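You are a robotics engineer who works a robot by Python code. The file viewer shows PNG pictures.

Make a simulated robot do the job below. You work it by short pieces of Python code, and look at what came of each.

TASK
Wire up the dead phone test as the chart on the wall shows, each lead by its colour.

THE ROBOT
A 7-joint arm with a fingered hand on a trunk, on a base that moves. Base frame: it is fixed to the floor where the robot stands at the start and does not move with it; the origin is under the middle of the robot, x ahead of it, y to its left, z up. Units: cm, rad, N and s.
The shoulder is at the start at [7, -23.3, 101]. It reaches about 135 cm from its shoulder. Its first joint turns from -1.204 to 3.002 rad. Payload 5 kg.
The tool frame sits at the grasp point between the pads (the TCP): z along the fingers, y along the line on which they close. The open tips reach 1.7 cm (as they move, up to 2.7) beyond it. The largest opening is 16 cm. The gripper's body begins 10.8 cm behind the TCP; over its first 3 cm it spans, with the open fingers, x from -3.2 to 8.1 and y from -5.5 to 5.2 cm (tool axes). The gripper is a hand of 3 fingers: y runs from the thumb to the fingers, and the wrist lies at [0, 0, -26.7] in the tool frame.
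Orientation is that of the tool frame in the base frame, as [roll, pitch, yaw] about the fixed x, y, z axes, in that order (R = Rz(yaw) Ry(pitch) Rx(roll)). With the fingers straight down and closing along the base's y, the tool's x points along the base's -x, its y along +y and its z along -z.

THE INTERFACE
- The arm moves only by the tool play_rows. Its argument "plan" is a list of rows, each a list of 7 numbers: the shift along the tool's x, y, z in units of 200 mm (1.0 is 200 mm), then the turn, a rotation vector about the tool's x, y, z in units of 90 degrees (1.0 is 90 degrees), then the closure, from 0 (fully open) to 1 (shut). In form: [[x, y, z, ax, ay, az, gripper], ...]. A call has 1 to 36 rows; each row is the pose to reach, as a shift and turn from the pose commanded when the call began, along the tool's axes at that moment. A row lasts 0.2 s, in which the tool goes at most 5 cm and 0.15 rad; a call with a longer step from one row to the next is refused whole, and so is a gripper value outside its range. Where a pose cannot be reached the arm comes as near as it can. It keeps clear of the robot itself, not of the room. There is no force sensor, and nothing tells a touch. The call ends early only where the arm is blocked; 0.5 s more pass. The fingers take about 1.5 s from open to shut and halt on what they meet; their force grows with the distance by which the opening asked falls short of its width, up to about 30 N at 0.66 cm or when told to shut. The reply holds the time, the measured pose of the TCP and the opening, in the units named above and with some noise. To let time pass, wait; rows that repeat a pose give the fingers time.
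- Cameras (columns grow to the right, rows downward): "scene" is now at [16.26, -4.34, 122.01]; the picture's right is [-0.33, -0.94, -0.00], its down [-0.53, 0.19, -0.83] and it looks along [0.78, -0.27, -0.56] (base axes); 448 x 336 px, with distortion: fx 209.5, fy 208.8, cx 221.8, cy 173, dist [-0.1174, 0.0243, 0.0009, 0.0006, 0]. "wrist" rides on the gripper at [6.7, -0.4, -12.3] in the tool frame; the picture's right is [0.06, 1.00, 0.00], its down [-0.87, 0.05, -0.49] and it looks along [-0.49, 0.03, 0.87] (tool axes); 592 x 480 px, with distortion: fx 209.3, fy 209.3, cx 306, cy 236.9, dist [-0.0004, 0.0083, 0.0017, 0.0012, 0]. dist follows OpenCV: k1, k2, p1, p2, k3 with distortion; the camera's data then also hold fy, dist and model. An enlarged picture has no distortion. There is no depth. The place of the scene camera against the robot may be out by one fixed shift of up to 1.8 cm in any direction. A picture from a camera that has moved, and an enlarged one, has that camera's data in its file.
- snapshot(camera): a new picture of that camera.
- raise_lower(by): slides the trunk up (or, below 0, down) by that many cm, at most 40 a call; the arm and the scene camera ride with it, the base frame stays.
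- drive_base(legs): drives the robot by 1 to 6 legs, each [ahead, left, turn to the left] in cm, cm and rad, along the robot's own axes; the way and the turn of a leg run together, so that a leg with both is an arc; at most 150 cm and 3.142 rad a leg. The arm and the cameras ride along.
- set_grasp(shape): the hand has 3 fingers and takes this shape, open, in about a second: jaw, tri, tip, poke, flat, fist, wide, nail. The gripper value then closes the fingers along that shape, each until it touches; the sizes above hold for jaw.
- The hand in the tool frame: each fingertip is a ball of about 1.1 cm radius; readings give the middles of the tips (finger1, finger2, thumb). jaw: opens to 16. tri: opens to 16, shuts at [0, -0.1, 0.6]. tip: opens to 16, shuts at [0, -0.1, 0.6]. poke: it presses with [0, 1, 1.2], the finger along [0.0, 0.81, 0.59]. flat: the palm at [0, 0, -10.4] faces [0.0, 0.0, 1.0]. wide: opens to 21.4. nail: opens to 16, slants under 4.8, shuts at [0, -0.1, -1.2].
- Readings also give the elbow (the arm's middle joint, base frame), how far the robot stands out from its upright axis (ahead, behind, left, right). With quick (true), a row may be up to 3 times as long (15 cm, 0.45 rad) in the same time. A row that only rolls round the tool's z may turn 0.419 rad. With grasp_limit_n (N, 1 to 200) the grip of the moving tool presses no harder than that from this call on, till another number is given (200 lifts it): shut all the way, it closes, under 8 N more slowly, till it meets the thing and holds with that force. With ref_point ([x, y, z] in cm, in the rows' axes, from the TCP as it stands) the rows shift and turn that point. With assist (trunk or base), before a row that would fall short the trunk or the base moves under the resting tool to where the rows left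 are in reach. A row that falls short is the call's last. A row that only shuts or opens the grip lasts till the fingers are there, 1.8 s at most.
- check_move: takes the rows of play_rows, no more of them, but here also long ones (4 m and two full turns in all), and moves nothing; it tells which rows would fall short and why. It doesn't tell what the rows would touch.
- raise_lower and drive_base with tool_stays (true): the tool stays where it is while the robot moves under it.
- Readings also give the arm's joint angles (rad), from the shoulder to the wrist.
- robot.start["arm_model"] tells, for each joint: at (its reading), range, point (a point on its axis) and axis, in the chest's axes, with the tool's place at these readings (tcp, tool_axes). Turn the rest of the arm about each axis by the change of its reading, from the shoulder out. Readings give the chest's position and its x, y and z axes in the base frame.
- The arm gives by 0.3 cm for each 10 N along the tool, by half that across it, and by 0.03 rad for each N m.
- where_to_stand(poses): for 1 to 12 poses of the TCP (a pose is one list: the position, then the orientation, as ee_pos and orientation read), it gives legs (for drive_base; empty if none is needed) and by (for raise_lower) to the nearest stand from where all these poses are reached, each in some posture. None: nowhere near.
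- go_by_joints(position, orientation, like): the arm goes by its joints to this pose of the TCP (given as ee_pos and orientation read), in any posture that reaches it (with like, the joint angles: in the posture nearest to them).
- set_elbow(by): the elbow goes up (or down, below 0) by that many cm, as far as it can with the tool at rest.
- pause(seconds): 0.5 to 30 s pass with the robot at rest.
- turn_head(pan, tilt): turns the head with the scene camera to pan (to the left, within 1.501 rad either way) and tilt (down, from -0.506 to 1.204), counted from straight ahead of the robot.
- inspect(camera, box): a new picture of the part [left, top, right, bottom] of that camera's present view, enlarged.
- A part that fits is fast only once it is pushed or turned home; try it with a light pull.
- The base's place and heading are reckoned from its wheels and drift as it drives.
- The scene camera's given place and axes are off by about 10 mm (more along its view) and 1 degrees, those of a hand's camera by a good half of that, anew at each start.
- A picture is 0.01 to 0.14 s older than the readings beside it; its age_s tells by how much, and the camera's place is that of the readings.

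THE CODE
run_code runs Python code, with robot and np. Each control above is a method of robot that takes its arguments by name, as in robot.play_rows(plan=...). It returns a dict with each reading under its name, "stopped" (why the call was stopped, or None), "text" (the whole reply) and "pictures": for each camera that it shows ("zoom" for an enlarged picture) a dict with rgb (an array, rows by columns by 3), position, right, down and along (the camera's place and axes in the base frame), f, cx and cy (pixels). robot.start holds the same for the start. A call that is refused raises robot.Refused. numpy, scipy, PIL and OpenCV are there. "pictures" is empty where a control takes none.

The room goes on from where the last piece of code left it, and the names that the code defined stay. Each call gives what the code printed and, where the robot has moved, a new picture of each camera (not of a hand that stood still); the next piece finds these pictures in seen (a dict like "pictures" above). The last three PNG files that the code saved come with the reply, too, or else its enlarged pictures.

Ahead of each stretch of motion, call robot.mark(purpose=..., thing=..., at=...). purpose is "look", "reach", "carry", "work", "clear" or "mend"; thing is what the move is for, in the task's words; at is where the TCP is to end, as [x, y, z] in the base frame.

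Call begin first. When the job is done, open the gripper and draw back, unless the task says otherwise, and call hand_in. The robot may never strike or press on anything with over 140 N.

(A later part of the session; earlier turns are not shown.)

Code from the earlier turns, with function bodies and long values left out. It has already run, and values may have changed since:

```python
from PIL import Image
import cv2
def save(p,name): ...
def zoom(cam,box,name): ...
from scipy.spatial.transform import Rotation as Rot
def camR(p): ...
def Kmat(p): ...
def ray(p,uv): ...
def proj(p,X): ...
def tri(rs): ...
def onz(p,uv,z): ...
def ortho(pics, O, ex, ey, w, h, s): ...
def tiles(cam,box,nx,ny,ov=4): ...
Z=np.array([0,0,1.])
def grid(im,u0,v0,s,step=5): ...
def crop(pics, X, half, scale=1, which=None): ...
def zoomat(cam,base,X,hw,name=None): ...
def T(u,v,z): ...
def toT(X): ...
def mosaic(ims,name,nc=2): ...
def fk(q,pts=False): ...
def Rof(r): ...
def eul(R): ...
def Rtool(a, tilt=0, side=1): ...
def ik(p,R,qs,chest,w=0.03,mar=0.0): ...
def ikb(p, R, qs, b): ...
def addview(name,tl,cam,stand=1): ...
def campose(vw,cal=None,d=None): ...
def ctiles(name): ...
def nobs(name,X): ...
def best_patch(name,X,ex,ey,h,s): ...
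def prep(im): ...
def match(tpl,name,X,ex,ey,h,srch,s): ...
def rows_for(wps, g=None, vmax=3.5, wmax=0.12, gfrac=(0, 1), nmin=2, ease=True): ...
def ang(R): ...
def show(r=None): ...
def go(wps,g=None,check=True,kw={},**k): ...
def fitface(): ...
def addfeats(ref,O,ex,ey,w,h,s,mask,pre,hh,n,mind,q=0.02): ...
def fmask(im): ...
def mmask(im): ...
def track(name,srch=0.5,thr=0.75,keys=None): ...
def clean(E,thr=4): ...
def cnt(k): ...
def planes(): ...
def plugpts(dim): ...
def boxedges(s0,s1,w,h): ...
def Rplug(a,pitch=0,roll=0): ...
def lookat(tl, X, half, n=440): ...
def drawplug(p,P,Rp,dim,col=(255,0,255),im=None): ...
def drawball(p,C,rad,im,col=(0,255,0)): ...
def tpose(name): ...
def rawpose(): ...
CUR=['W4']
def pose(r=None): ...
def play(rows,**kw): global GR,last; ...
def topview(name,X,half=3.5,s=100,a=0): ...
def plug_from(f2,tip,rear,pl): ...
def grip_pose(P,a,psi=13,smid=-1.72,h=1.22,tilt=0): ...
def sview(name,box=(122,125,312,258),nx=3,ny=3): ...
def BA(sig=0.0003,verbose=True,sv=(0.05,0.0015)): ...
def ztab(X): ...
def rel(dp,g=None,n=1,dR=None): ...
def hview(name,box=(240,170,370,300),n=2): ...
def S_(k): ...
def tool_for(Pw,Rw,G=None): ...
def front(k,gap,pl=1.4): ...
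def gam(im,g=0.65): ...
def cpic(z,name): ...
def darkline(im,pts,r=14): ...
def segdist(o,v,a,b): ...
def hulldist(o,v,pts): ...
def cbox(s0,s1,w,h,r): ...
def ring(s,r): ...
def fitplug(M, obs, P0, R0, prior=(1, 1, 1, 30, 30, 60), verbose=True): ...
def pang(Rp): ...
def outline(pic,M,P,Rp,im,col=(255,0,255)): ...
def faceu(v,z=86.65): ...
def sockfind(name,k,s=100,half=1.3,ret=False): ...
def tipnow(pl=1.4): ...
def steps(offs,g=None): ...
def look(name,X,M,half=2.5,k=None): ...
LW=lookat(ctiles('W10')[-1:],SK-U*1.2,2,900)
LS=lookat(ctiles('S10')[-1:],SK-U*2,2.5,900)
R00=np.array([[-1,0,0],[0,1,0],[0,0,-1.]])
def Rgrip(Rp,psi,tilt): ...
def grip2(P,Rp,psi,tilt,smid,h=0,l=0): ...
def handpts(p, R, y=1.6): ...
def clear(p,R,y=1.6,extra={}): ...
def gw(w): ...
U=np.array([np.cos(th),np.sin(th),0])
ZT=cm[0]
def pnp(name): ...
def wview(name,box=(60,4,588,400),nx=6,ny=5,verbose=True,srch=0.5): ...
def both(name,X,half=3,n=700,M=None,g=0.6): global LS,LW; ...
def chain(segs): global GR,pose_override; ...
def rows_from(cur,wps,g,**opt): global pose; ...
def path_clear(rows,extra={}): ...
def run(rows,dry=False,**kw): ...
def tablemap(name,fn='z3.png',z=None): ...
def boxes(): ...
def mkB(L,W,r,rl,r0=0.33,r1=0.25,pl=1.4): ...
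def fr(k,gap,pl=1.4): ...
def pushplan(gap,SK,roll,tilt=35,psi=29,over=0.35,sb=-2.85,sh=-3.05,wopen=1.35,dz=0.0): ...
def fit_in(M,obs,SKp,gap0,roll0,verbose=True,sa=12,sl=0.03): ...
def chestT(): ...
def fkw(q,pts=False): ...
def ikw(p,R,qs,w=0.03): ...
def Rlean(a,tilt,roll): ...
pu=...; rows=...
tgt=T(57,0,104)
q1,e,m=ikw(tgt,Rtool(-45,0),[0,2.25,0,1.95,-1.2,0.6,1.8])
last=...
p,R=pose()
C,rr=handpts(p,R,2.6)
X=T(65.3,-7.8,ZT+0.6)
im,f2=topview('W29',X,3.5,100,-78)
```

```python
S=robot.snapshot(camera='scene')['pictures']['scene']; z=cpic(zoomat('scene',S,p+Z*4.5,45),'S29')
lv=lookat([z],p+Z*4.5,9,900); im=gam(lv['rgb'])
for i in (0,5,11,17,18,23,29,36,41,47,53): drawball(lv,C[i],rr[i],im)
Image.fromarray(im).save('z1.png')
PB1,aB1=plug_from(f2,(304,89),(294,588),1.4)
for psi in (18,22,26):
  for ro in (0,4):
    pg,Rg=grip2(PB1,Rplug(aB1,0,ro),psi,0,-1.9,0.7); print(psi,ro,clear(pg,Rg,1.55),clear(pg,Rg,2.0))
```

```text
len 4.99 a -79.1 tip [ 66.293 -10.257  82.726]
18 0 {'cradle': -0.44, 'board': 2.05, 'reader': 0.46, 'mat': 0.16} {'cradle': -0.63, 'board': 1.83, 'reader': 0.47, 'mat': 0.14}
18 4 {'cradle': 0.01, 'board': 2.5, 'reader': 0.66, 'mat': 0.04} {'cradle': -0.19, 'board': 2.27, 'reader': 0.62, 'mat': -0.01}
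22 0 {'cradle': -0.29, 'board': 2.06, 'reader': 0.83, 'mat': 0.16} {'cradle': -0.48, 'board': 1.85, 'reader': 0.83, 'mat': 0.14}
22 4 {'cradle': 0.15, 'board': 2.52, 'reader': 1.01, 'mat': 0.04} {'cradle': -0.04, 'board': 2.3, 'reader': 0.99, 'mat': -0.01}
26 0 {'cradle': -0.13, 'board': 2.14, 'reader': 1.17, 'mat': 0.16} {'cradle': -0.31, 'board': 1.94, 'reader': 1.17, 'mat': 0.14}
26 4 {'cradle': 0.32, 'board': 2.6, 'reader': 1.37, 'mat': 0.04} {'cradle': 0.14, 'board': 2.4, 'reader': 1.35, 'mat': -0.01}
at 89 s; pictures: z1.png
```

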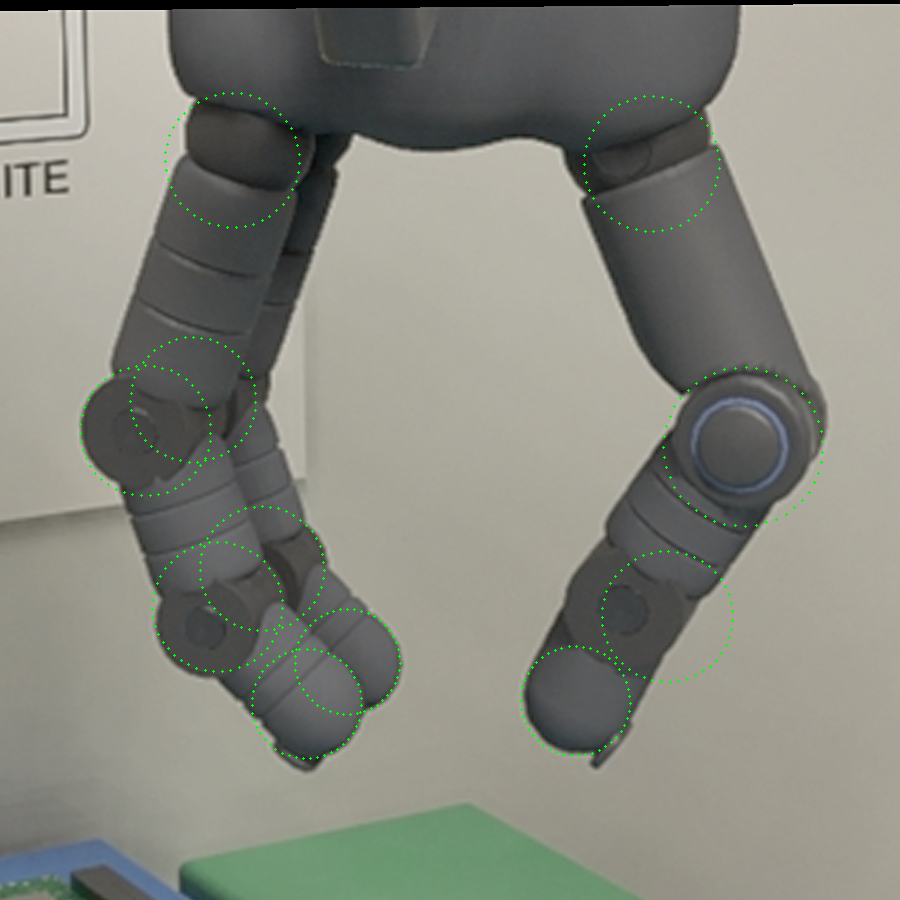

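```python
def handpts(p,R,y=1.6):
    out=[]
    for x,sg,rk,dj,rj in ((1.5,1,1.3,1.9,1.25),(-1.5,1,1.3,1.9,1.25),(0,-1,1.55,1.2,1.25)):
        J=np.array([[x,sg*y,0.55],[x,sg*(y+dj*(1-max(0,y-2.6)/8)),-1.25 if sg>0 else -1.6],[x,sg*(4.6+0.5*y),-4.9],[x,sg*4.0,-10.4]]); rr=[1.1,rj,rk,1.3]
        for i in range(3):
            for f in np.linspace(0,1,6): out.append((*(J[i]*(1-f)+J[i+1]*f),rr[i]*(1-f)+rr[i+1]*f))
    for x in (-2.3,0,2.3):
        for yy in np.linspace(-4.5,4.5,7):
            for z in (-11.7,-13.5,-15.5): out.append((x,yy,z,1.2))
    out+= [(6.7,-0.4,-12.6,1.7),(0,0,-20,4),(0,0,-26,4.5)]
    out=np.array(out); return out[:,:3]@R.T+p,out[:,3]
Rp=Rplug(aB1)
for psi in (13,16,19):
  for w_ in (3,4,5):
    pg,Rg=grip2(PB1,Rp,psi,0,-1.85,0.68); y=(w_+2.2)/2
    # slide along tool y till the front finger is 1.85 from the axis
    lf=(Rp.T@(pg+Rg@np.array([-1.5,y-0.05,0.62])-PB1))[1]; sh=(lf-1.85)/np.cos(np.radians(psi)); yh=np.cross(Z,Rg[:,0]*-1); yh/=np.linalg.norm(yh)
    p2=pg-yh*sh
    print(psi,w_,round(sh,2),clear(p2,Rg,y),[(Rp.T@(p2+Rg@np.array(t)-PB1)).round(2) for t in ([1.5,y-0.05,.62],[-1.5,y-0.05,.62])])
```

```text
13 3 0.88 {'cradle': -0.27, 'board': 2.49, 'reader': 0.07, 'mat': 0.1} [array([-4.43,  1.18,  0.7 ]), array([-1.51,  1.85,  0.7 ])]
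13 4 1.37 {'cradle': -0.04, 'board': 2.74, 'reader': 0.2, 'mat': 0.08} [array([-4.43,  1.18,  0.72]), array([-1.51,  1.85,  0.72])]
13 5 1.87 {'cradle': 0.2, 'board': 2.99, 'reader': 0.35, 'mat': 0.07} [array([-4.43,  1.18,  0.73]), array([-1.51,  1.85,  0.73])]
16 3 0.89 {'cradle': -0.18, 'board': 2.45, 'reader': 0.3, 'mat': 0.1} [array([-4.48,  1.02,  0.7 ]), array([-1.6 ,  1.85,  0.7 ])]
16 4 1.39 {'cradle': 0.04, 'board': 2.7, 'reader': 0.4, 'mat': 0.08} [array([-4.48,  1.02,  0.72]), array([-1.6 ,  1.85,  0.72])]
16 5 1.89 {'cradle': 0.26, 'board': 2.95, 'reader': 0.52, 'mat': 0.07} [array([-4.48,  1.02,  0.73]), array([-1.6 ,  1.85,  0.73])]
19 3 0.9 {'cradle': -0.09, 'board': 2.44, 'reader': 0.54, 'mat': 0.1} [array([-4.53,  0.87,  0.7 ]), array([-1.69,  1.85,  0.7 ])]
19 4 1.4 {'cradle': 0.13, 'board': 2.68, 'reader': 0.61, 'mat': 0.08} [array([-4.53,  0.87,  0.72]), array([-1.69,  1.85,  0.72])]
19 5 1.9 {'cradle': 0.35, 'board': 2.93, 'reader': 0.7, 'mat': 0.07} [array([-4.53,  0.87,  0.73]), array([-1.69,  1.85,  0.73])]
at 89 s; pictures: none, as the robot has not moved
```

```python
def rakepose(P,a,psi,w_,smid,h,lfin=1.85):
    Rp=Rplug(a); pg,Rg=grip2(P,Rp,psi,0,smid,h); y=(w_+2.2)/2
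    lf=(Rp.T@(pg+Rg@np.array([-1.5,y-0.05,0.62])-P))[1]; sh=(lf-lfin)/np.cos(np.radians(psi)); yh=np.cross(Z,-Rg[:,0]); yh/=np.linalg.norm(yh)
    return pg-yh*sh,Rg
pg,Rg=rakepose(PB1,aB1,16,5.4,-1.85,0.78)
rows=chain([([(pg+Z*8+T(-1.5,1.5,0),Rg),(pg+Z*3,Rg)],gw(5.4),dict(vmax=3,gfrac=(0,0.6)))])
robot.mark(purpose='reach',thing='black lead, second plug',at=pg.tolist())
r=run(rows)
both('30',PB1-Rp[:,0]*1.2,4,700)
im,f2=topview('W30',X,3.5,100,-78); Image.fromarray(im).save('z2.png')
```

```text
9 rows; every row is in reach {'mat': 3.16, 'cradle': 0.84, 'reader': 0.98}
t 91.4 TCP [63.494 -7.316 86.94 ] a,tilt,roll [-62.85    0.459   1.982] w 5.29 stop None
  tips [[1.5, 3.8, 0.64], [-1.55, 3.73, 0.74], [0.01, -3.86, 0.48]] q [0.002, 2.187, -0.164, 1.911, -1.162, 0.501, 1.887] chest [1.59, 38.66, 101.93]
  by camera [63.513 -7.425 86.985] [-62.924   0.359   2.106]
W30 (33, np.float64(0.19)) corr [ 0.021  0.    -0.055] [ 1.3   -0.718 -1.343]
at 91 s; pictures: scene, wrist, z1.png, z2.png
```

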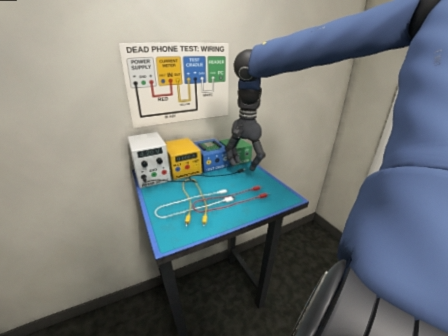

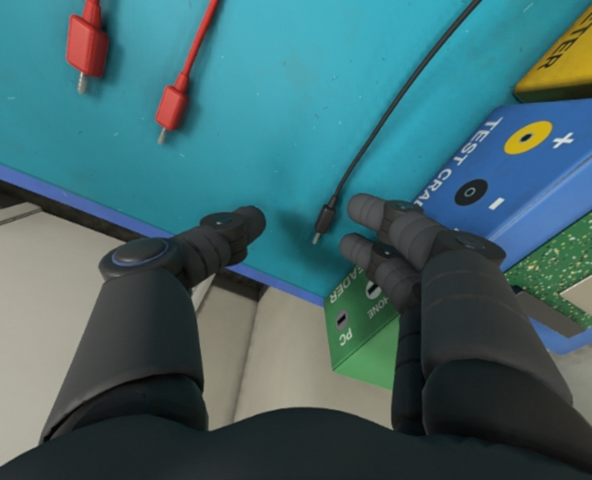

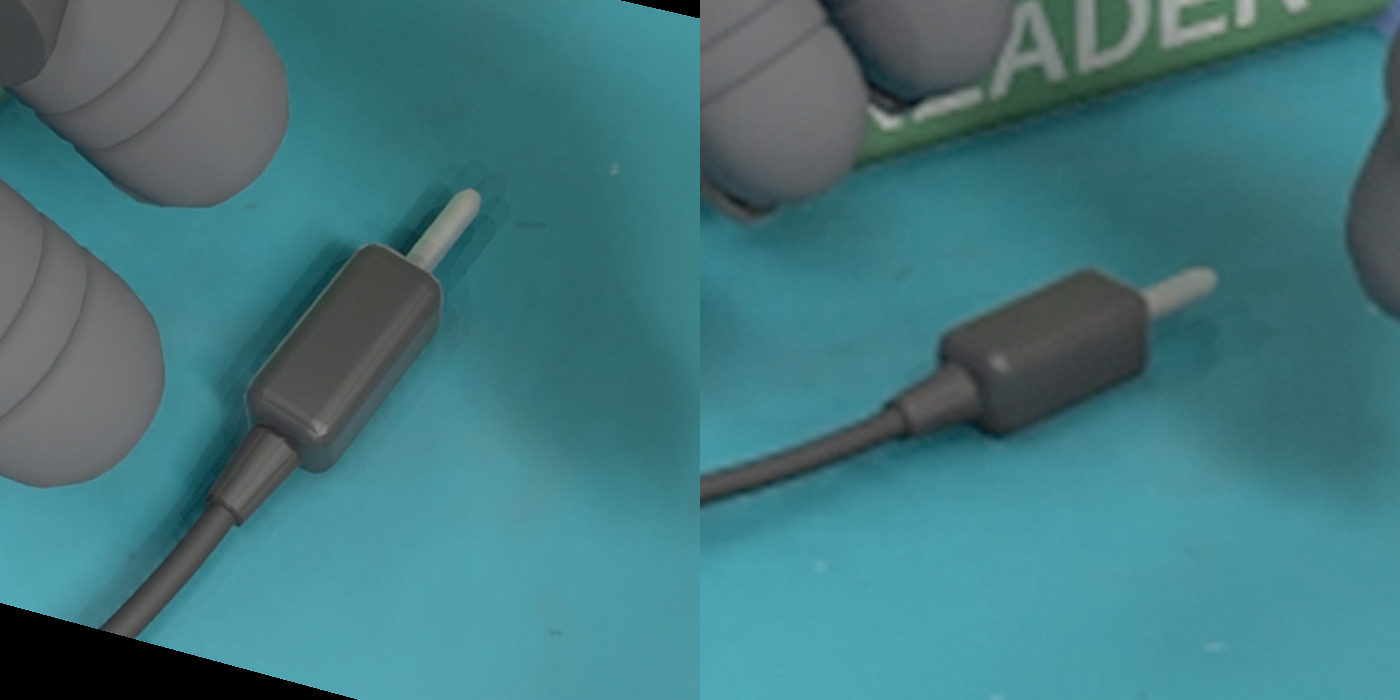

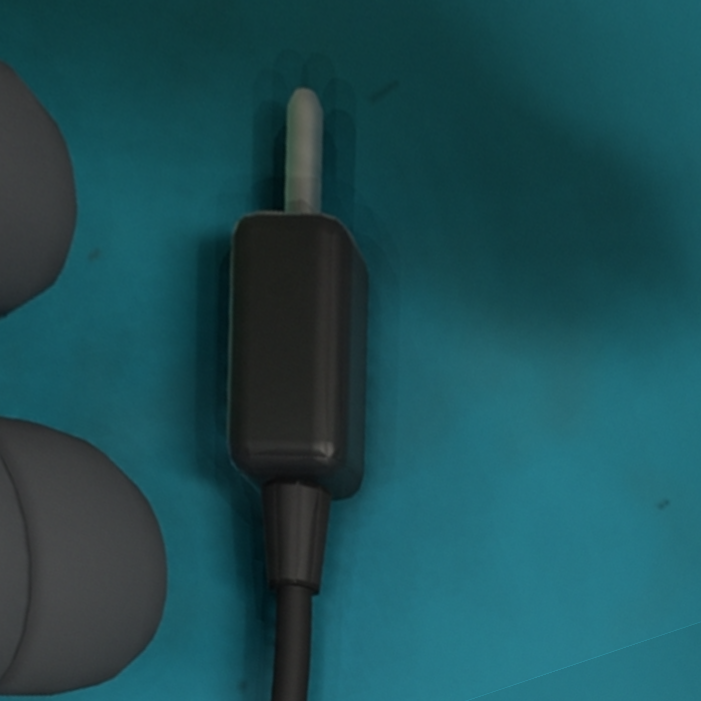

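```python
pg,Rg=rakepose(PB1,aB1,16,5.3,-1.85,0.66)
rows=chain([([(pg,Rg)],None,dict(vmax=1.0))]+[(None,gw(w_),{}) for w_ in (4.4,3.6,2.8,2.0)])
r=run(rows,grasp_limit_n=5)
p,R=pose(); both('31',p-Z*1.2,4,700)
p,R=pose(); print('heights',[round((p+R@np.array(t))[2]-ZT,2) for t in last['fingertips']])
X=p+R@np.array([-0.7,0,0]); X[2]=ZT+0.6; im,f2=topview('W31',X,3.5,100,-78); Image.fromarray(im).save('z2.png')
```

```text
10 rows; every row is in reach {'cradle': 0.31, 'reader': 0.54, 'mat': 0.04}
t 96.2 TCP [63.578 -7.282 84.02 ] a,tilt,roll [-63.268  -0.057   1.581] w 1.92 stop None
  tips [[1.51, 2.02, 0.61], [-1.43, 2.04, 0.75], [-0.04, -2.09, 0.49]] q [-0.028, 2.157, -0.168, 1.918, -1.141, 0.468, 1.906] chest [1.59, 38.66, 101.93]
  by camera [63.637 -7.248 84.007] [-63.35   -0.088   1.717]
W31 (28, np.float64(0.17)) corr [-0.043  0.016  0.007] [ 1.357 -1.051  0.053]
heights [np.float64(1.33), np.float64(1.18), np.float64(1.32)]
at 96 s; pictures: scene, wrist, z1.png, z2.png
```

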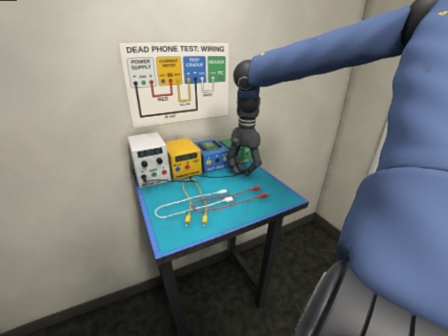

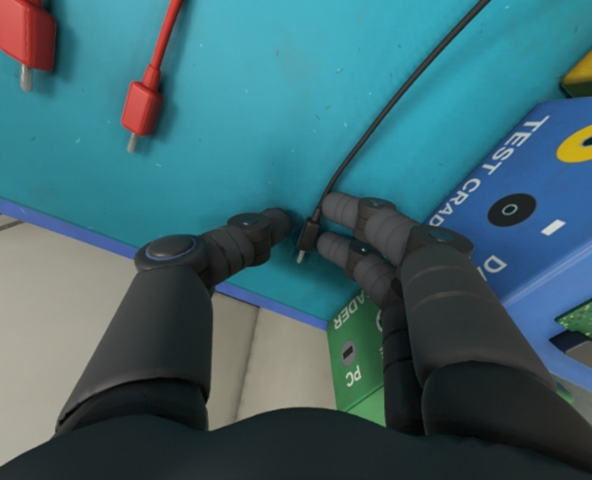

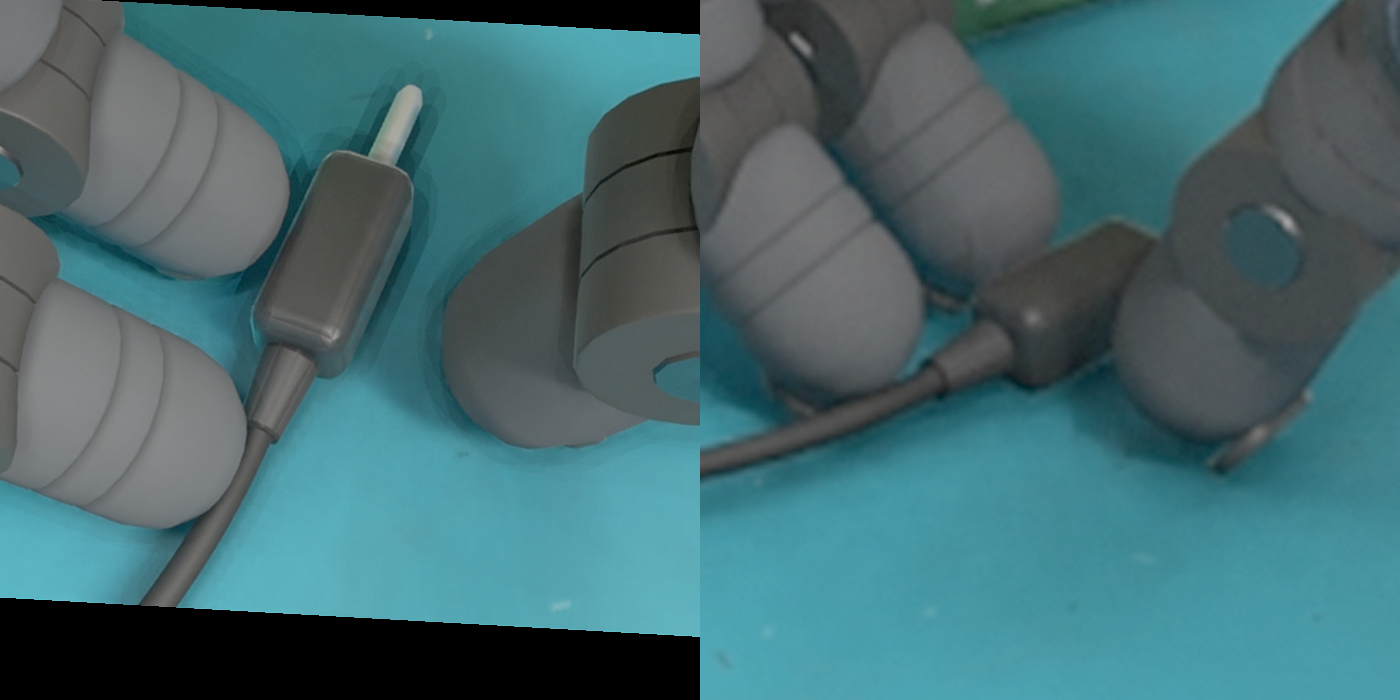

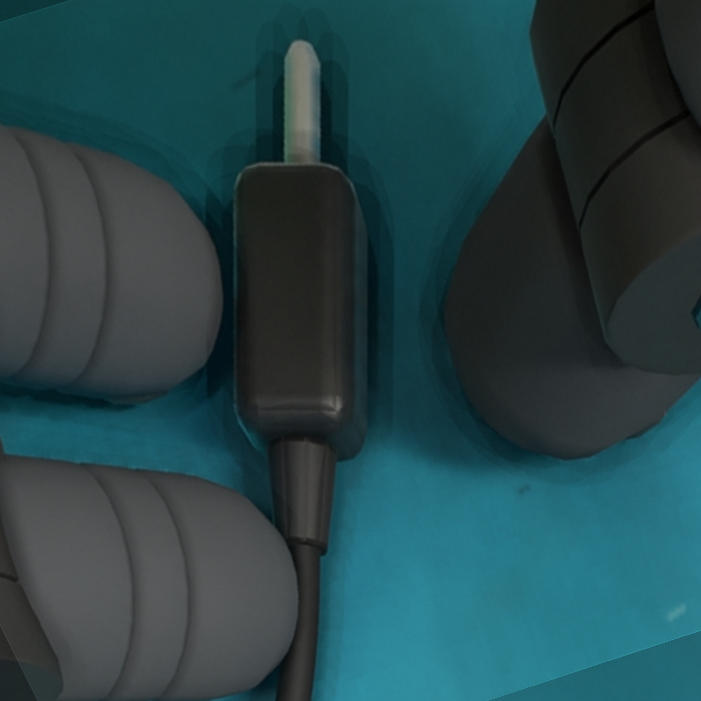

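```python
d0=-Z*0.05+R[:,1]*0.1; d0[2]=-0.05
r=play(steps([d0],1.0),grasp_limit_n=5)
p,R=pose(); both('32',p+R@np.array([-1,0,1.1]),3,700); LWa,LSa=LW,LS
robot.mark(purpose='carry',thing='black lead, to test cradle -',at=(p+Z*3).tolist())
r=play(steps([Z*0.6,Z*1.4-U*0.1,Z*2.2-U*0.3,Z*3.0-U*0.6]))
p,R=pose(); both('33',p+R@np.array([-1,0,1.1]),3,700)
mosaic([gam(l['rgb'],0.55) for l in (LWa,LSa,LW,LS)],'z1.png')
```

```text
t 97.0 TCP [63.617 -7.084 84.   ] a,tilt,roll [-63.321   0.115   1.581] w 0.47 stop None
  tips [[1.46, 1.46, 0.71], [-1.47, 1.35, 0.69], [-0.01, -1.58, 0.49]] q [-0.033, 2.159, -0.164, 1.916, -1.141, 0.469, 1.906] chest [1.58, 38.68, 101.93]
  by camera [63.625 -7.131 83.971] [-63.387  -0.123   1.561]
W32 (24, np.float64(0.17)) corr [-0.005  0.102 -0.043] [ 0.021  0.471 -0.172]
t 98.7 TCP [63.136 -7.2   86.83 ] a,tilt,roll [-63.326  -0.057   1.638] w 0.0 stop None
  tips [[1.49, 0.51, 0.53], [-1.44, 0.57, 0.5], [0.0, -0.97, 0.27]] q [0.005, 2.183, -0.164, 1.915, -1.169, 0.506, 1.894] chest [1.58, 38.67, 101.93]
  by camera [63.021 -7.243 86.903] [-63.458  -0.21    1.688]
W33 (31, np.float64(0.23)) corr [ 0.03   0.045 -0.03 ] [-0.932  0.693 -0.829]
at 99 s; pictures: scene, wrist, z1.png
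```

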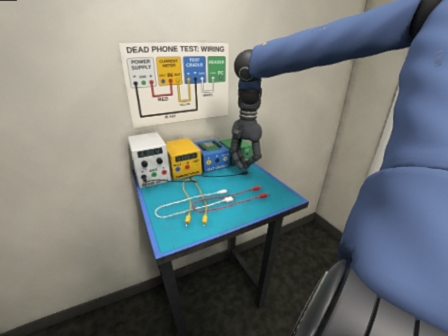

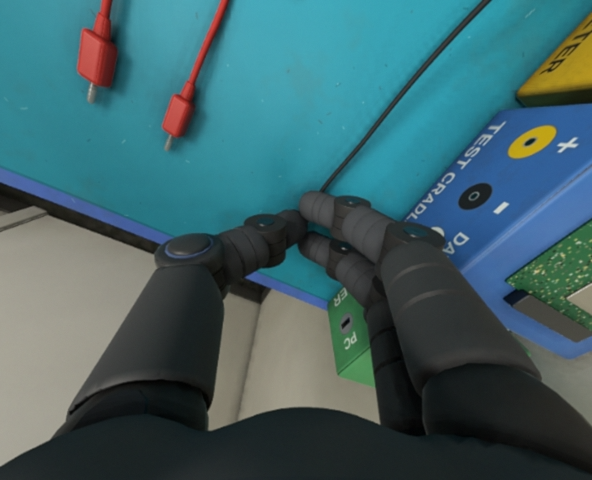

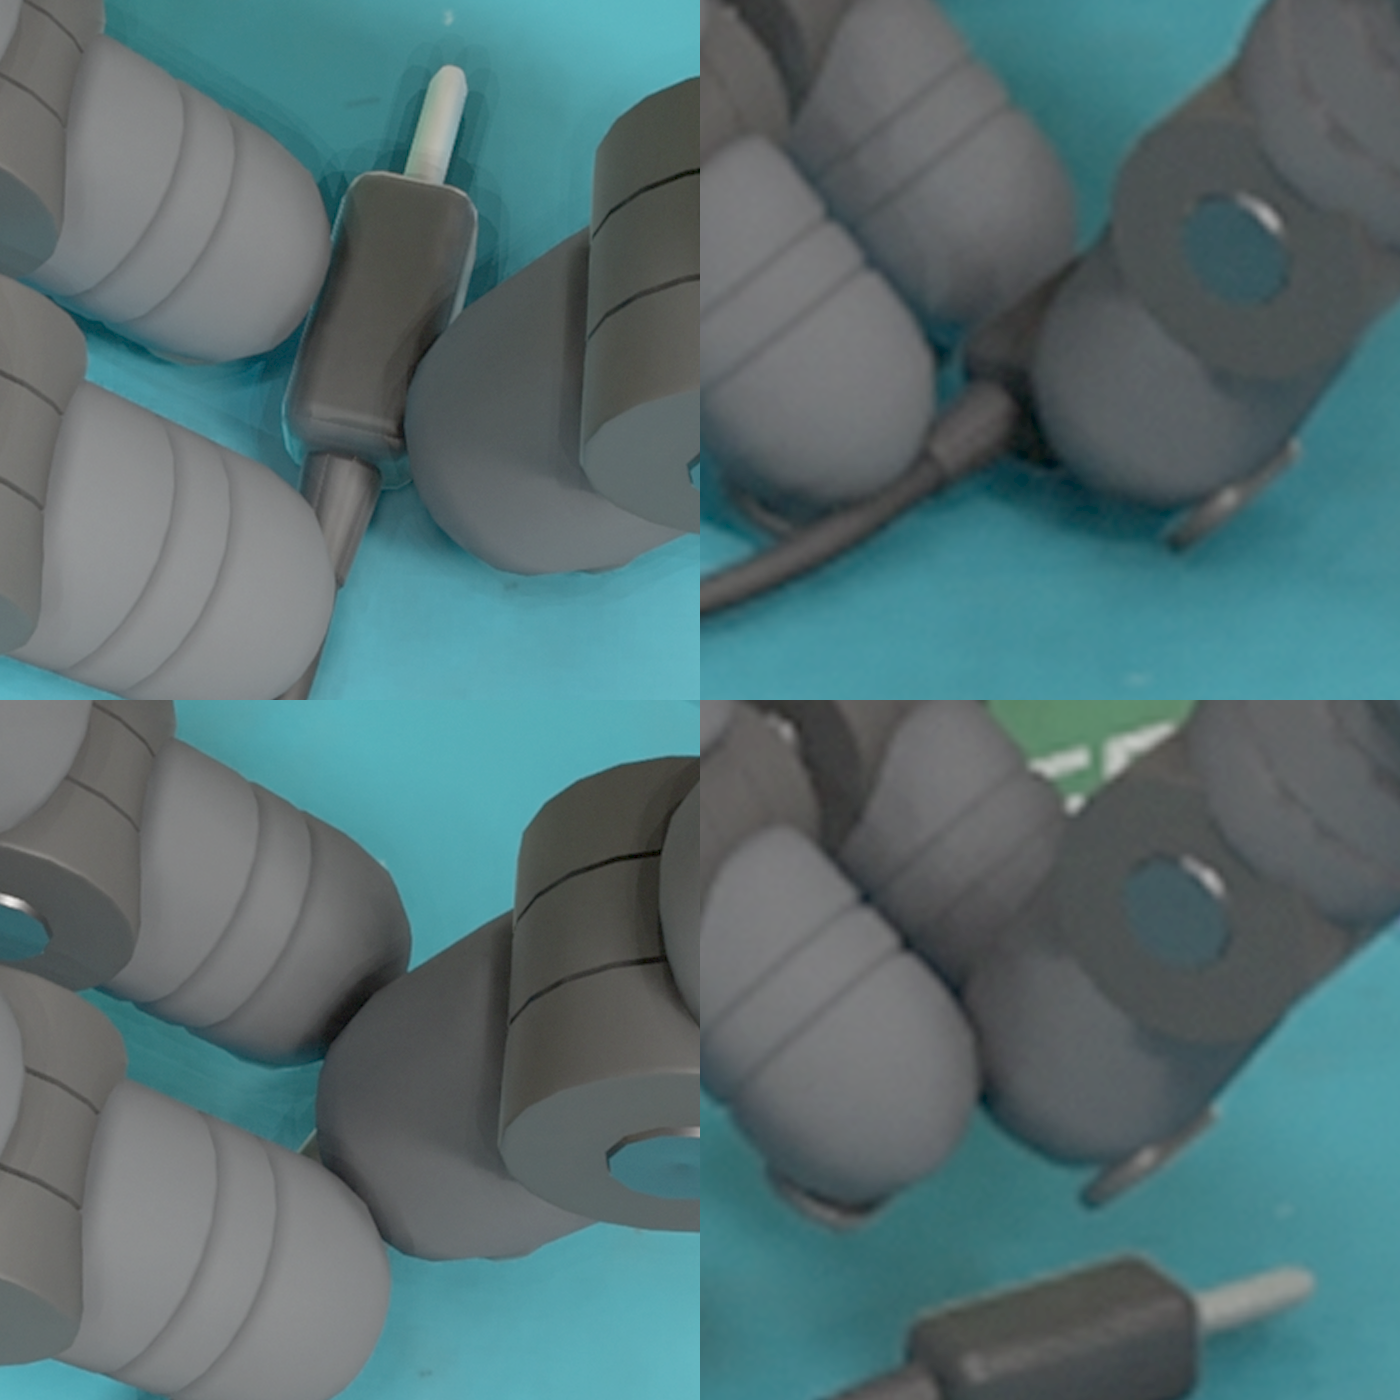

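```python
X=T(63.8,-7.8,ZT+0.6)
im,f2=topview('S33',X,3.5,100,-80); Image.fromarray(im).save('z2.png')
z=cpic(zoomat('scene',robot.snapshot(camera='scene')['pictures']['scene'],X,16),'S33'); LS=lookat([z],X,3.5,800); Image.fromarray(gam(LS['rgb'])).save('z1.png')
```

```text
at 99 s; pictures: z2.png, z1.png
```

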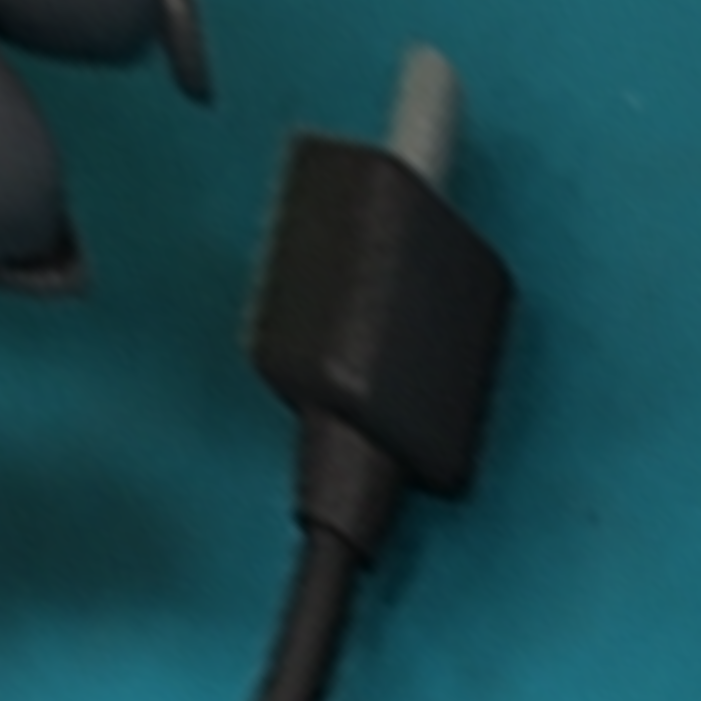

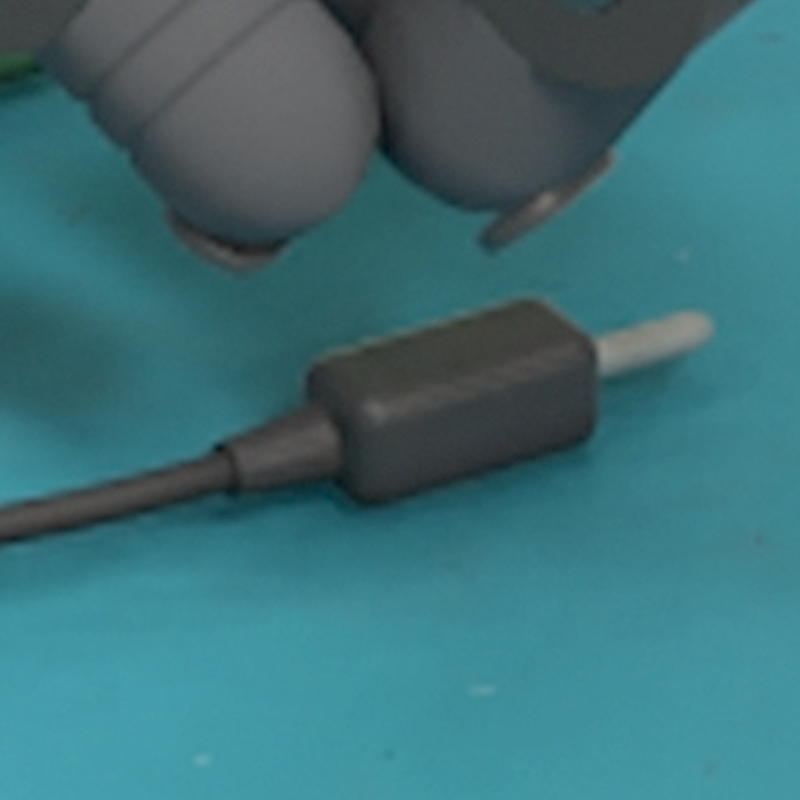

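```python
PB1,aB1=plug_from(f2,(430,47),(335,540),1.4)
pg,Rg=rakepose(PB1,aB1,13,3.2,-1.7,0.72,lfin=1.95)
pe=pg-U*2.3; pu=pe+Z*4.2-U*1.2+U*0
rows=chain([([(pg+Z*2.4,Rg)],gw(3.2),dict(vmax=1,wmax=0.08)),([(pg,Rg)],None,dict(vmax=1.0,ease=False)),([(pe,Rg)],None,dict(vmax=0.6,ease=False)),([(pe+U*0.25+Z*1.5,Rg),(pu,Rg)],None,dict(vmax=1.5))])
robot.mark(purpose='mend',thing='black lead, second plug',at=pe.tolist())
r=run(rows,grasp_limit_n=5)
p,R=pose(); print('open hand',clear(p,R,9.1))
X=T(61.5,-7.8,ZT+0.6); both('34',X,4,700)
im,f2=topview('W34',X,3.5,100,-90); Image.fromarray(im).save('z2.png')
```

```text
len 5.02 a -90.9 tip [ 63.538 -10.923  82.726]
19 rows; every row is in reach {'cradle': 2.09, 'reader': 1.61, 'mat': 0.14}
t 102.9 TCP [59.205 -7.196 88.14 ] a,tilt,roll [-77.763  -0.      2.154] w 3.19 stop None
  tips [[1.44, 2.65, 0.64], [-1.59, 2.58, 0.59], [0.04, -2.81, 0.57]] q [0.136, 2.168, -0.213, 2.002, -1.222, 0.485, 2.162] chest [1.55, 38.67, 101.97]
  by camera [59.063 -7.237 88.125] [-77.798  -0.161   2.138]
open hand {'cradle': 1.81, 'reader': 1.67, 'mat': 4.01}
W34 (26, np.float64(0.17)) corr [ 0.075  0.1   -0.047] [-0.63  -0.269 -0.328]
at 103 s; pictures: scene, wrist, z1.png, z2.png
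```

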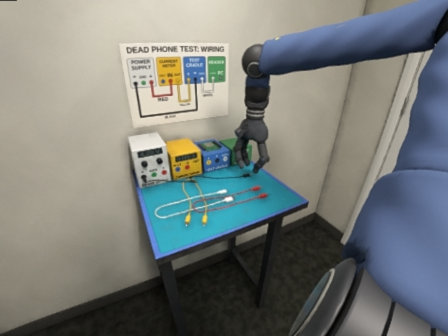

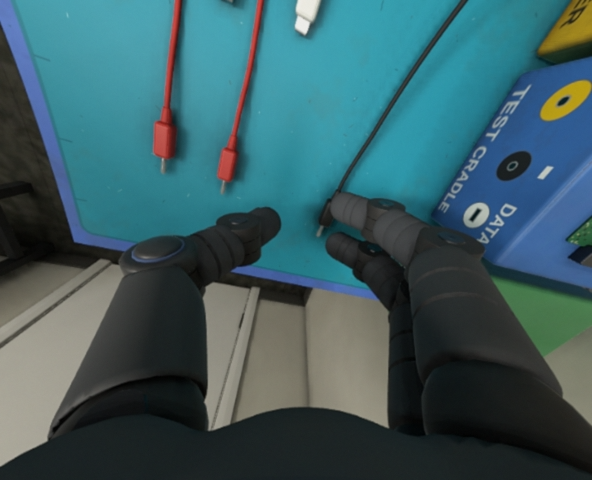

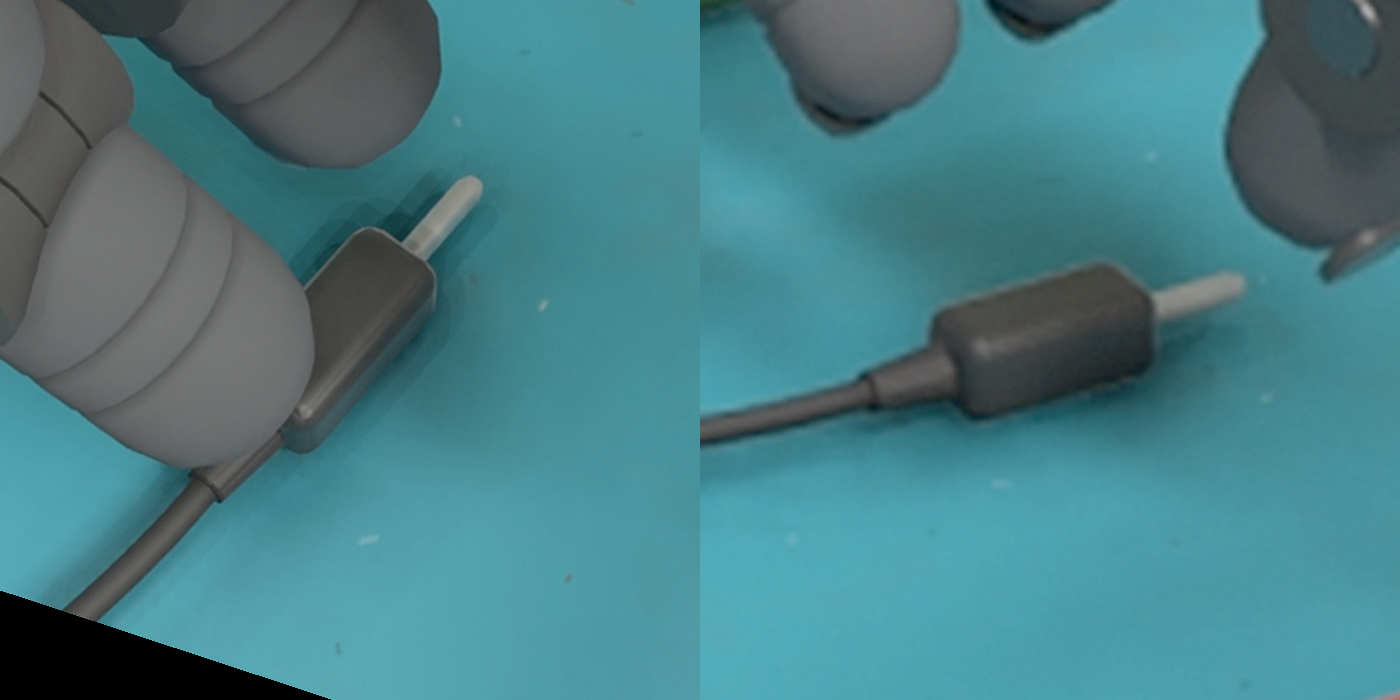

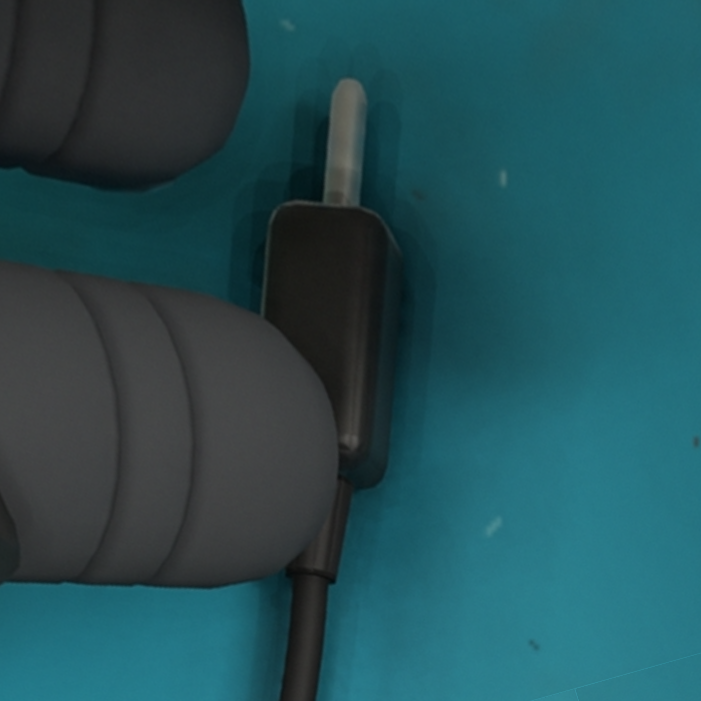

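```python
PB1,aB1=plug_from(f2,(350,78),(311,577),1.4)
handpts_tip=handpts
def handpts_nail(p,R,y=1.6):
    if y>3.6: return handpts_tip(p,R,y)
    out=[]
    for x,sg,rk in ((1.5,1,1.3),(-1.5,1,1.3),(0,-1,1.55)):
        J=np.array([[x,sg*y,-1.25],[x,sg*(y+2.6),-1.75],[x,sg*(5.85+0.5*y),-5.1],[x,sg*4.0,-10.4]]); rr=[1.1,1.25,rk,1.3]
        for i in range(3):
            for f in np.linspace(0,1,6): out.append((*(J[i]*(1-f)+J[i+1]*f),rr[i]*(1-f)+rr[i+1]*f))
    C,rr=handpts_tip(p,R,y); out=np.array(out)
    return np.vstack([out[:,:3]@R.T+p,C[54:]]),np.r_[out[:,3],rr[54:]]
robot.mark(purpose='reach',thing='black lead, second plug',at=(PB1+Z*0.2).tolist())
last=robot.set_grasp(shape='nail'); GR=0.0; CUR[0]=None; handpts=handpts_nail
def Rnail(Rp,psi,tilt=0,roll=0): return Rp@Rot.from_euler('x',np.radians(roll)).as_matrix()@Rot.from_euler('y',-np.radians(tilt)).as_matrix()@Rot.from_euler('z',np.radians(psi)).as_matrix()@R00
def nailpose(P,Rp,psi,smid,h,tilt=0,roll=0,l=0):
    R=Rnail(Rp,psi,tilt,roll); return P+Rp@np.array([smid,l,h])-R@np.array([-0.75,-0.08,-0.05]),R
pg,Rg=nailpose(PB1,Rplug(aB1),4,-1.85,0.2); ph=pg+Z*2.6
p,R=pose()
rows=chain([([(p+(ph-p)*0.35,Rg)],gw(4.0),dict(vmax=1,wmax=0.04,nmin=7,ease=False,gfrac=(0,0.6))),([(ph,Rg)],gw(2.2),dict(vmax=0.6,nmin=6,gfrac=(0,0.3)))])
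r=run(rows,grasp_limit_n=20)
p,R=pose(); both('35',p,4,800)
```

```text
len 5.01 a -94.5 tip [ 61.5   -10.52   82.726]
14 rows; every row is in reach {'cradle': 1.44, 'reader': 1.49, 'mat': 3.5}
t 107.0 TCP [61.786 -6.597 85.51 ] a,tilt,roll [-90.253   0.458  -0.034] w 2.16 stop None
  tips [[1.52, 2.18, -1.23], [-1.47, 2.08, -1.19], [0.03, -2.35, -1.38]] q [-0.01, 2.15, -0.126, 1.943, -1.223, 0.475, 2.381] chest [1.59, 38.66, 101.91]
  by camera [61.739 -6.619 85.528] [-90.294   0.398   0.165]
W35 (21, np.float64(0.18)) corr [ 0.134 -0.047  0.009] [-1.054  1.382  0.621]
at 107 s; pictures: scene, wrist, z1.png
```

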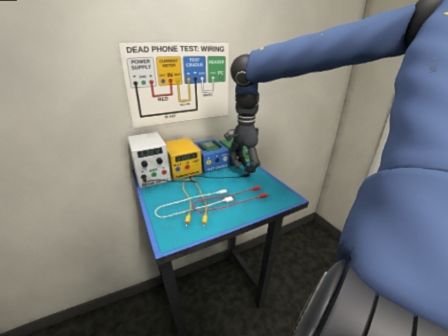

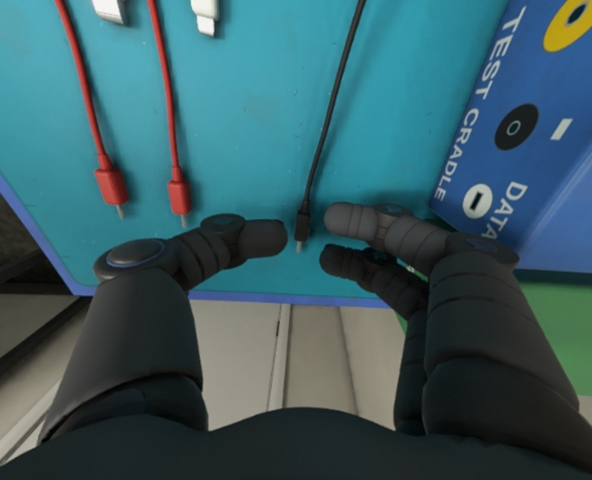

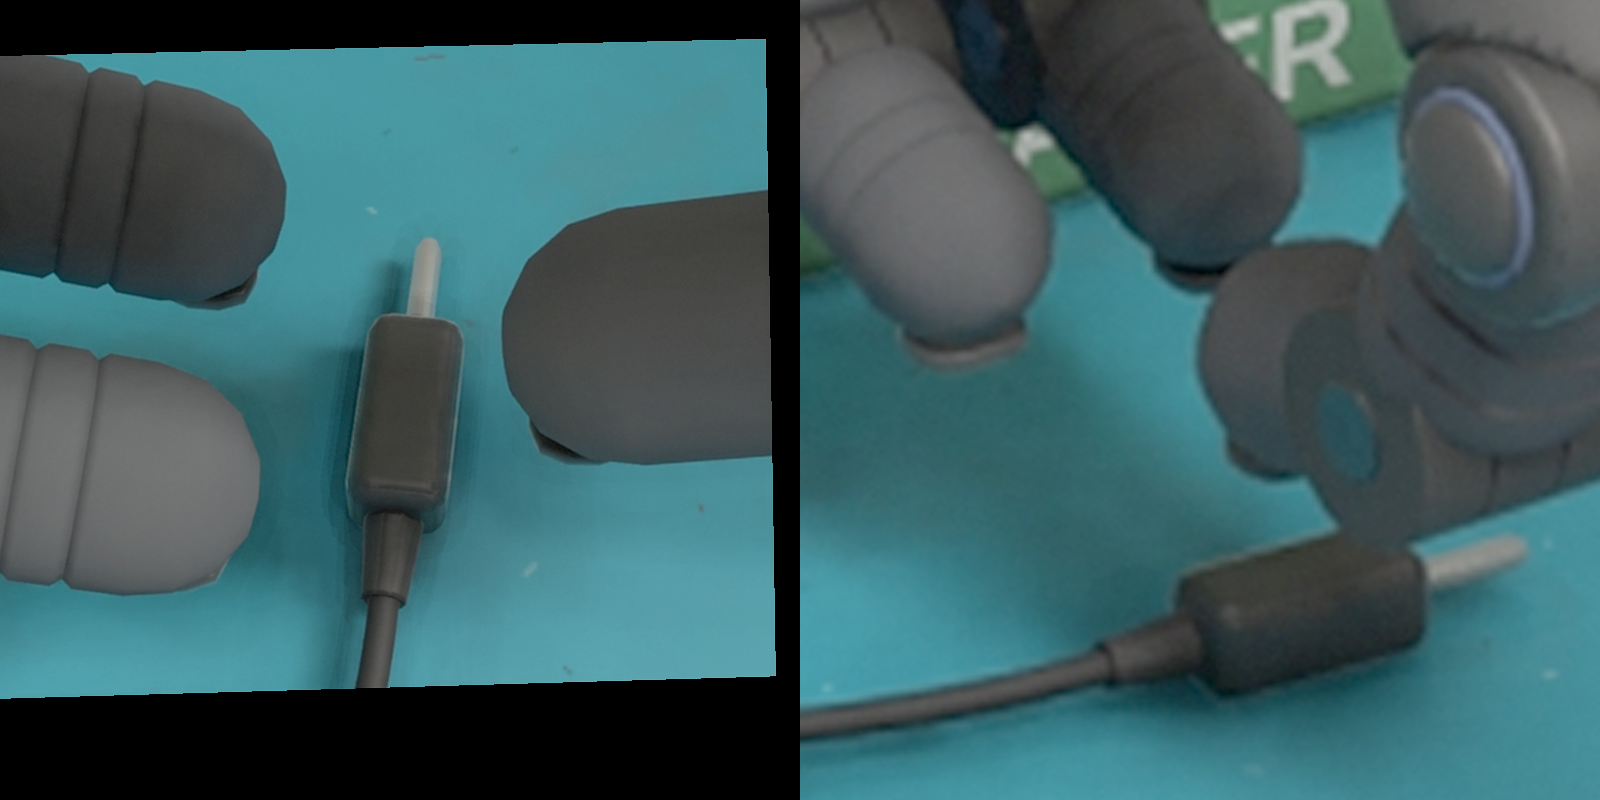

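```python
p,R=pose(); tp=np.array(last['fingertips'])
for nm,a,b,i in [('rear',(218,580),(130,366),0),('front',(245,303),(380,289),1),('thumb',(540,452),(432,462),2)]:
    X,e_=tri([ray(LW,a),ray(LS,b)]); print(nm,R.T@(X-p),'rel tip',R.T@(X-p)-tp[i],np.round(e_,2))
im=gam(LS['rgb'],0.5); im2=gam(LW['rgb'],0.5)
for i,t in enumerate(tp):
    sg=-1 if i<2 else 1
    for l,I in ((LS,im),(LW,im2)):
        drawball(l,p+R@t,1.1,I)
        for x in (-0.6,-0.3,0,0.3,0.6):
            uv=proj(l,p+R@(t+np.array([x,sg*0.75,1.2]))); cv2.circle(I,(int(uv[0]),int(uv[1])),2,(255,0,0),-1)
mosaic([im2,im],'z1.png')
```

```text
rear [ 2.102  1.443 -0.354] rel tip [ 0.582 -0.737  0.876] [0.04 0.04]
front [-0.882  1.458 -0.334] rel tip [ 0.588 -0.622  0.856] [0.03 0.03]
thumb [ 0.521 -1.541 -0.127] rel tip [0.491 0.809 1.253] [0.01 0.01]
at 107 s; pictures: z1.png
```

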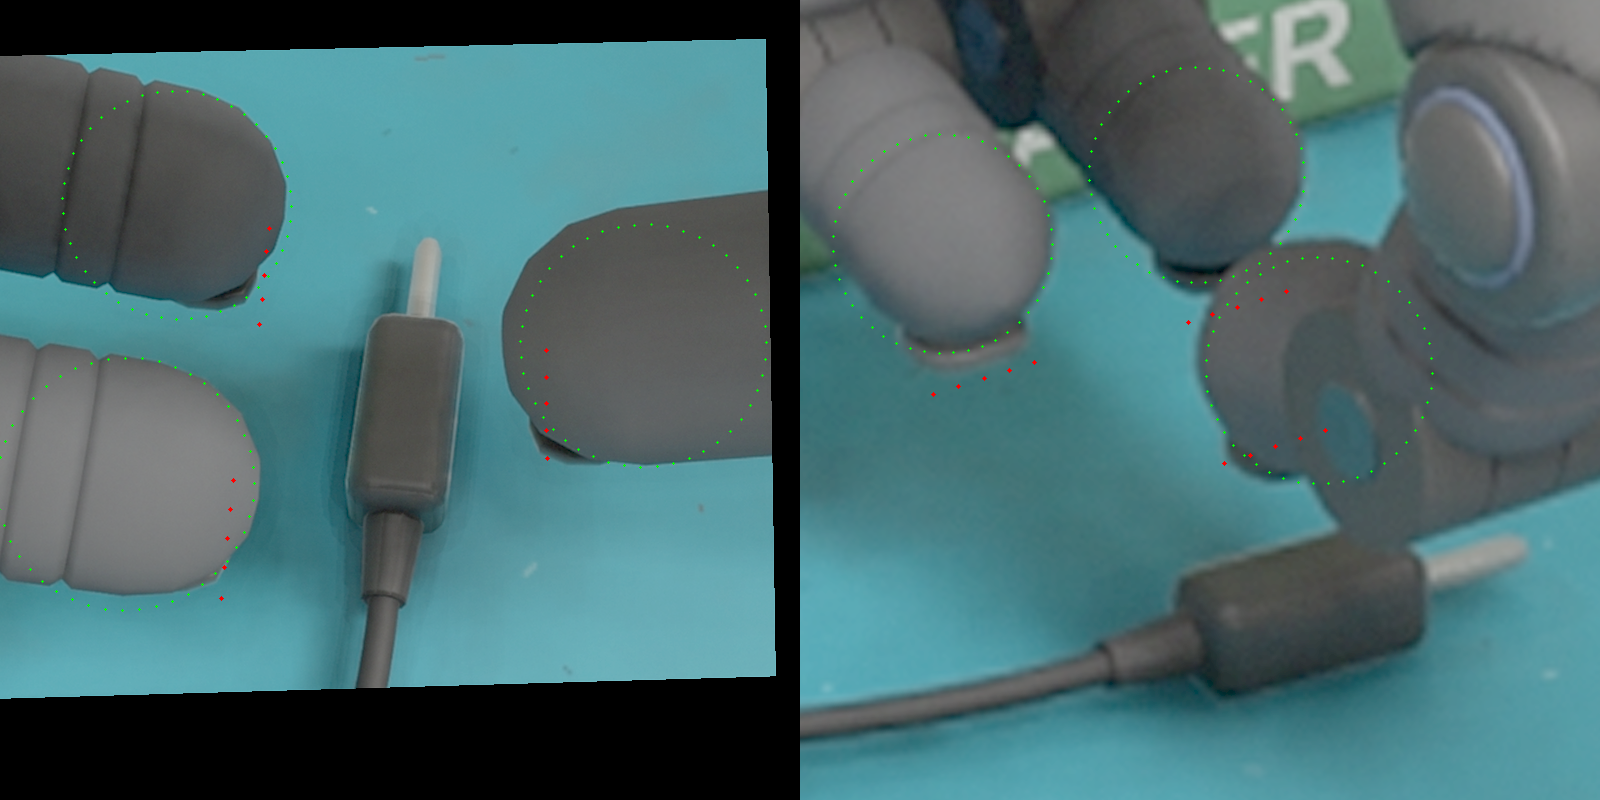

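```python
def nailpose(P,Rp,psi,smid,h,tilt=0,roll=0,l=0):
    R=Rnail(Rp,psi,tilt,roll); return P+Rp@np.array([smid,l,h])-R@np.array([-0.75,-0.1,-0.2]),R
im,f2=topview('W35',T(61.5,-7.8,ZT+0.6),3.5,100,-90)
pg,Rg=nailpose(PB1,Rplug(aB1),12,-1.8,0.08,tilt=5,roll=-2.5)
Rp=Rplug(aB1); print([(Rp.T@(pg+Rg@np.array(t)-PB1)).round(2) for t in ([1.5,.5,-.27],[-1.5,.5,-.27],[0,-.7,-.15])])
rows=chain([([(pg+Z*1.2,Rg),(pg,Rg)],None,dict(vmax=0.9))])
robot.mark(purpose='reach',thing='black lead, second plug',at=pg.tolist())
r=run(rows)
wview('W36'); p,R=pose(); e=pg-p; print('err',toT(e))
r=play(steps([e],0.9775),grasp_limit_n=10)
p,R=pose(); both('37',p+R@np.array([-1,0,0]),3,700)
```

```text
[array([-4.12,  0.11, -0.06]), array([-1.2 ,  0.75,  0.17]), array([-2.4 , -0.75,  0.01])]
6 rows; every row is in reach {'cradle': 1.3, 'reader': 1.12, 'mat': 0.31}
t 108.7 TCP [61.736 -6.498 82.56 ] a,tilt,roll [-82.663   3.97   -3.749] w 2.16 stop None
  tips [[1.52, 2.18, -1.23], [-1.47, 2.08, -1.19], [0.03, -2.35, -1.38]] q [-0.131, 2.182, -0.094, 1.939, -1.213, 0.459, 2.272] chest [1.61, 38.68, 101.91]
  by camera [61.626 -6.58  82.521] [-82.797   3.893  -3.722]
W36 (19, np.float64(0.18)) corr [ 0.059  0.037 -0.072] [-0.337  1.559  0.885]
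err [ 0.027 -0.033 -0.055]
t 110.3 TCP [61.751 -6.536 82.52 ] a,tilt,roll [-82.778   3.97   -3.749] w 0.51 stop None
  tips [[1.5, 1.21, -1.29], [-1.44, 1.33, -1.14], [0.02, -1.55, -1.36]] q [-0.133, 2.182, -0.094, 1.939, -1.213, 0.457, 2.272] chest [1.6, 38.68, 101.91]
  by camera [61.638 -6.614 82.475] [-82.831   3.926  -3.701]
W37 (15, np.float64(0.21)) corr [ 0.068  0.029 -0.069] [-0.673  1.257  1.247]
at 110 s; pictures: scene, wrist, z1.png
```

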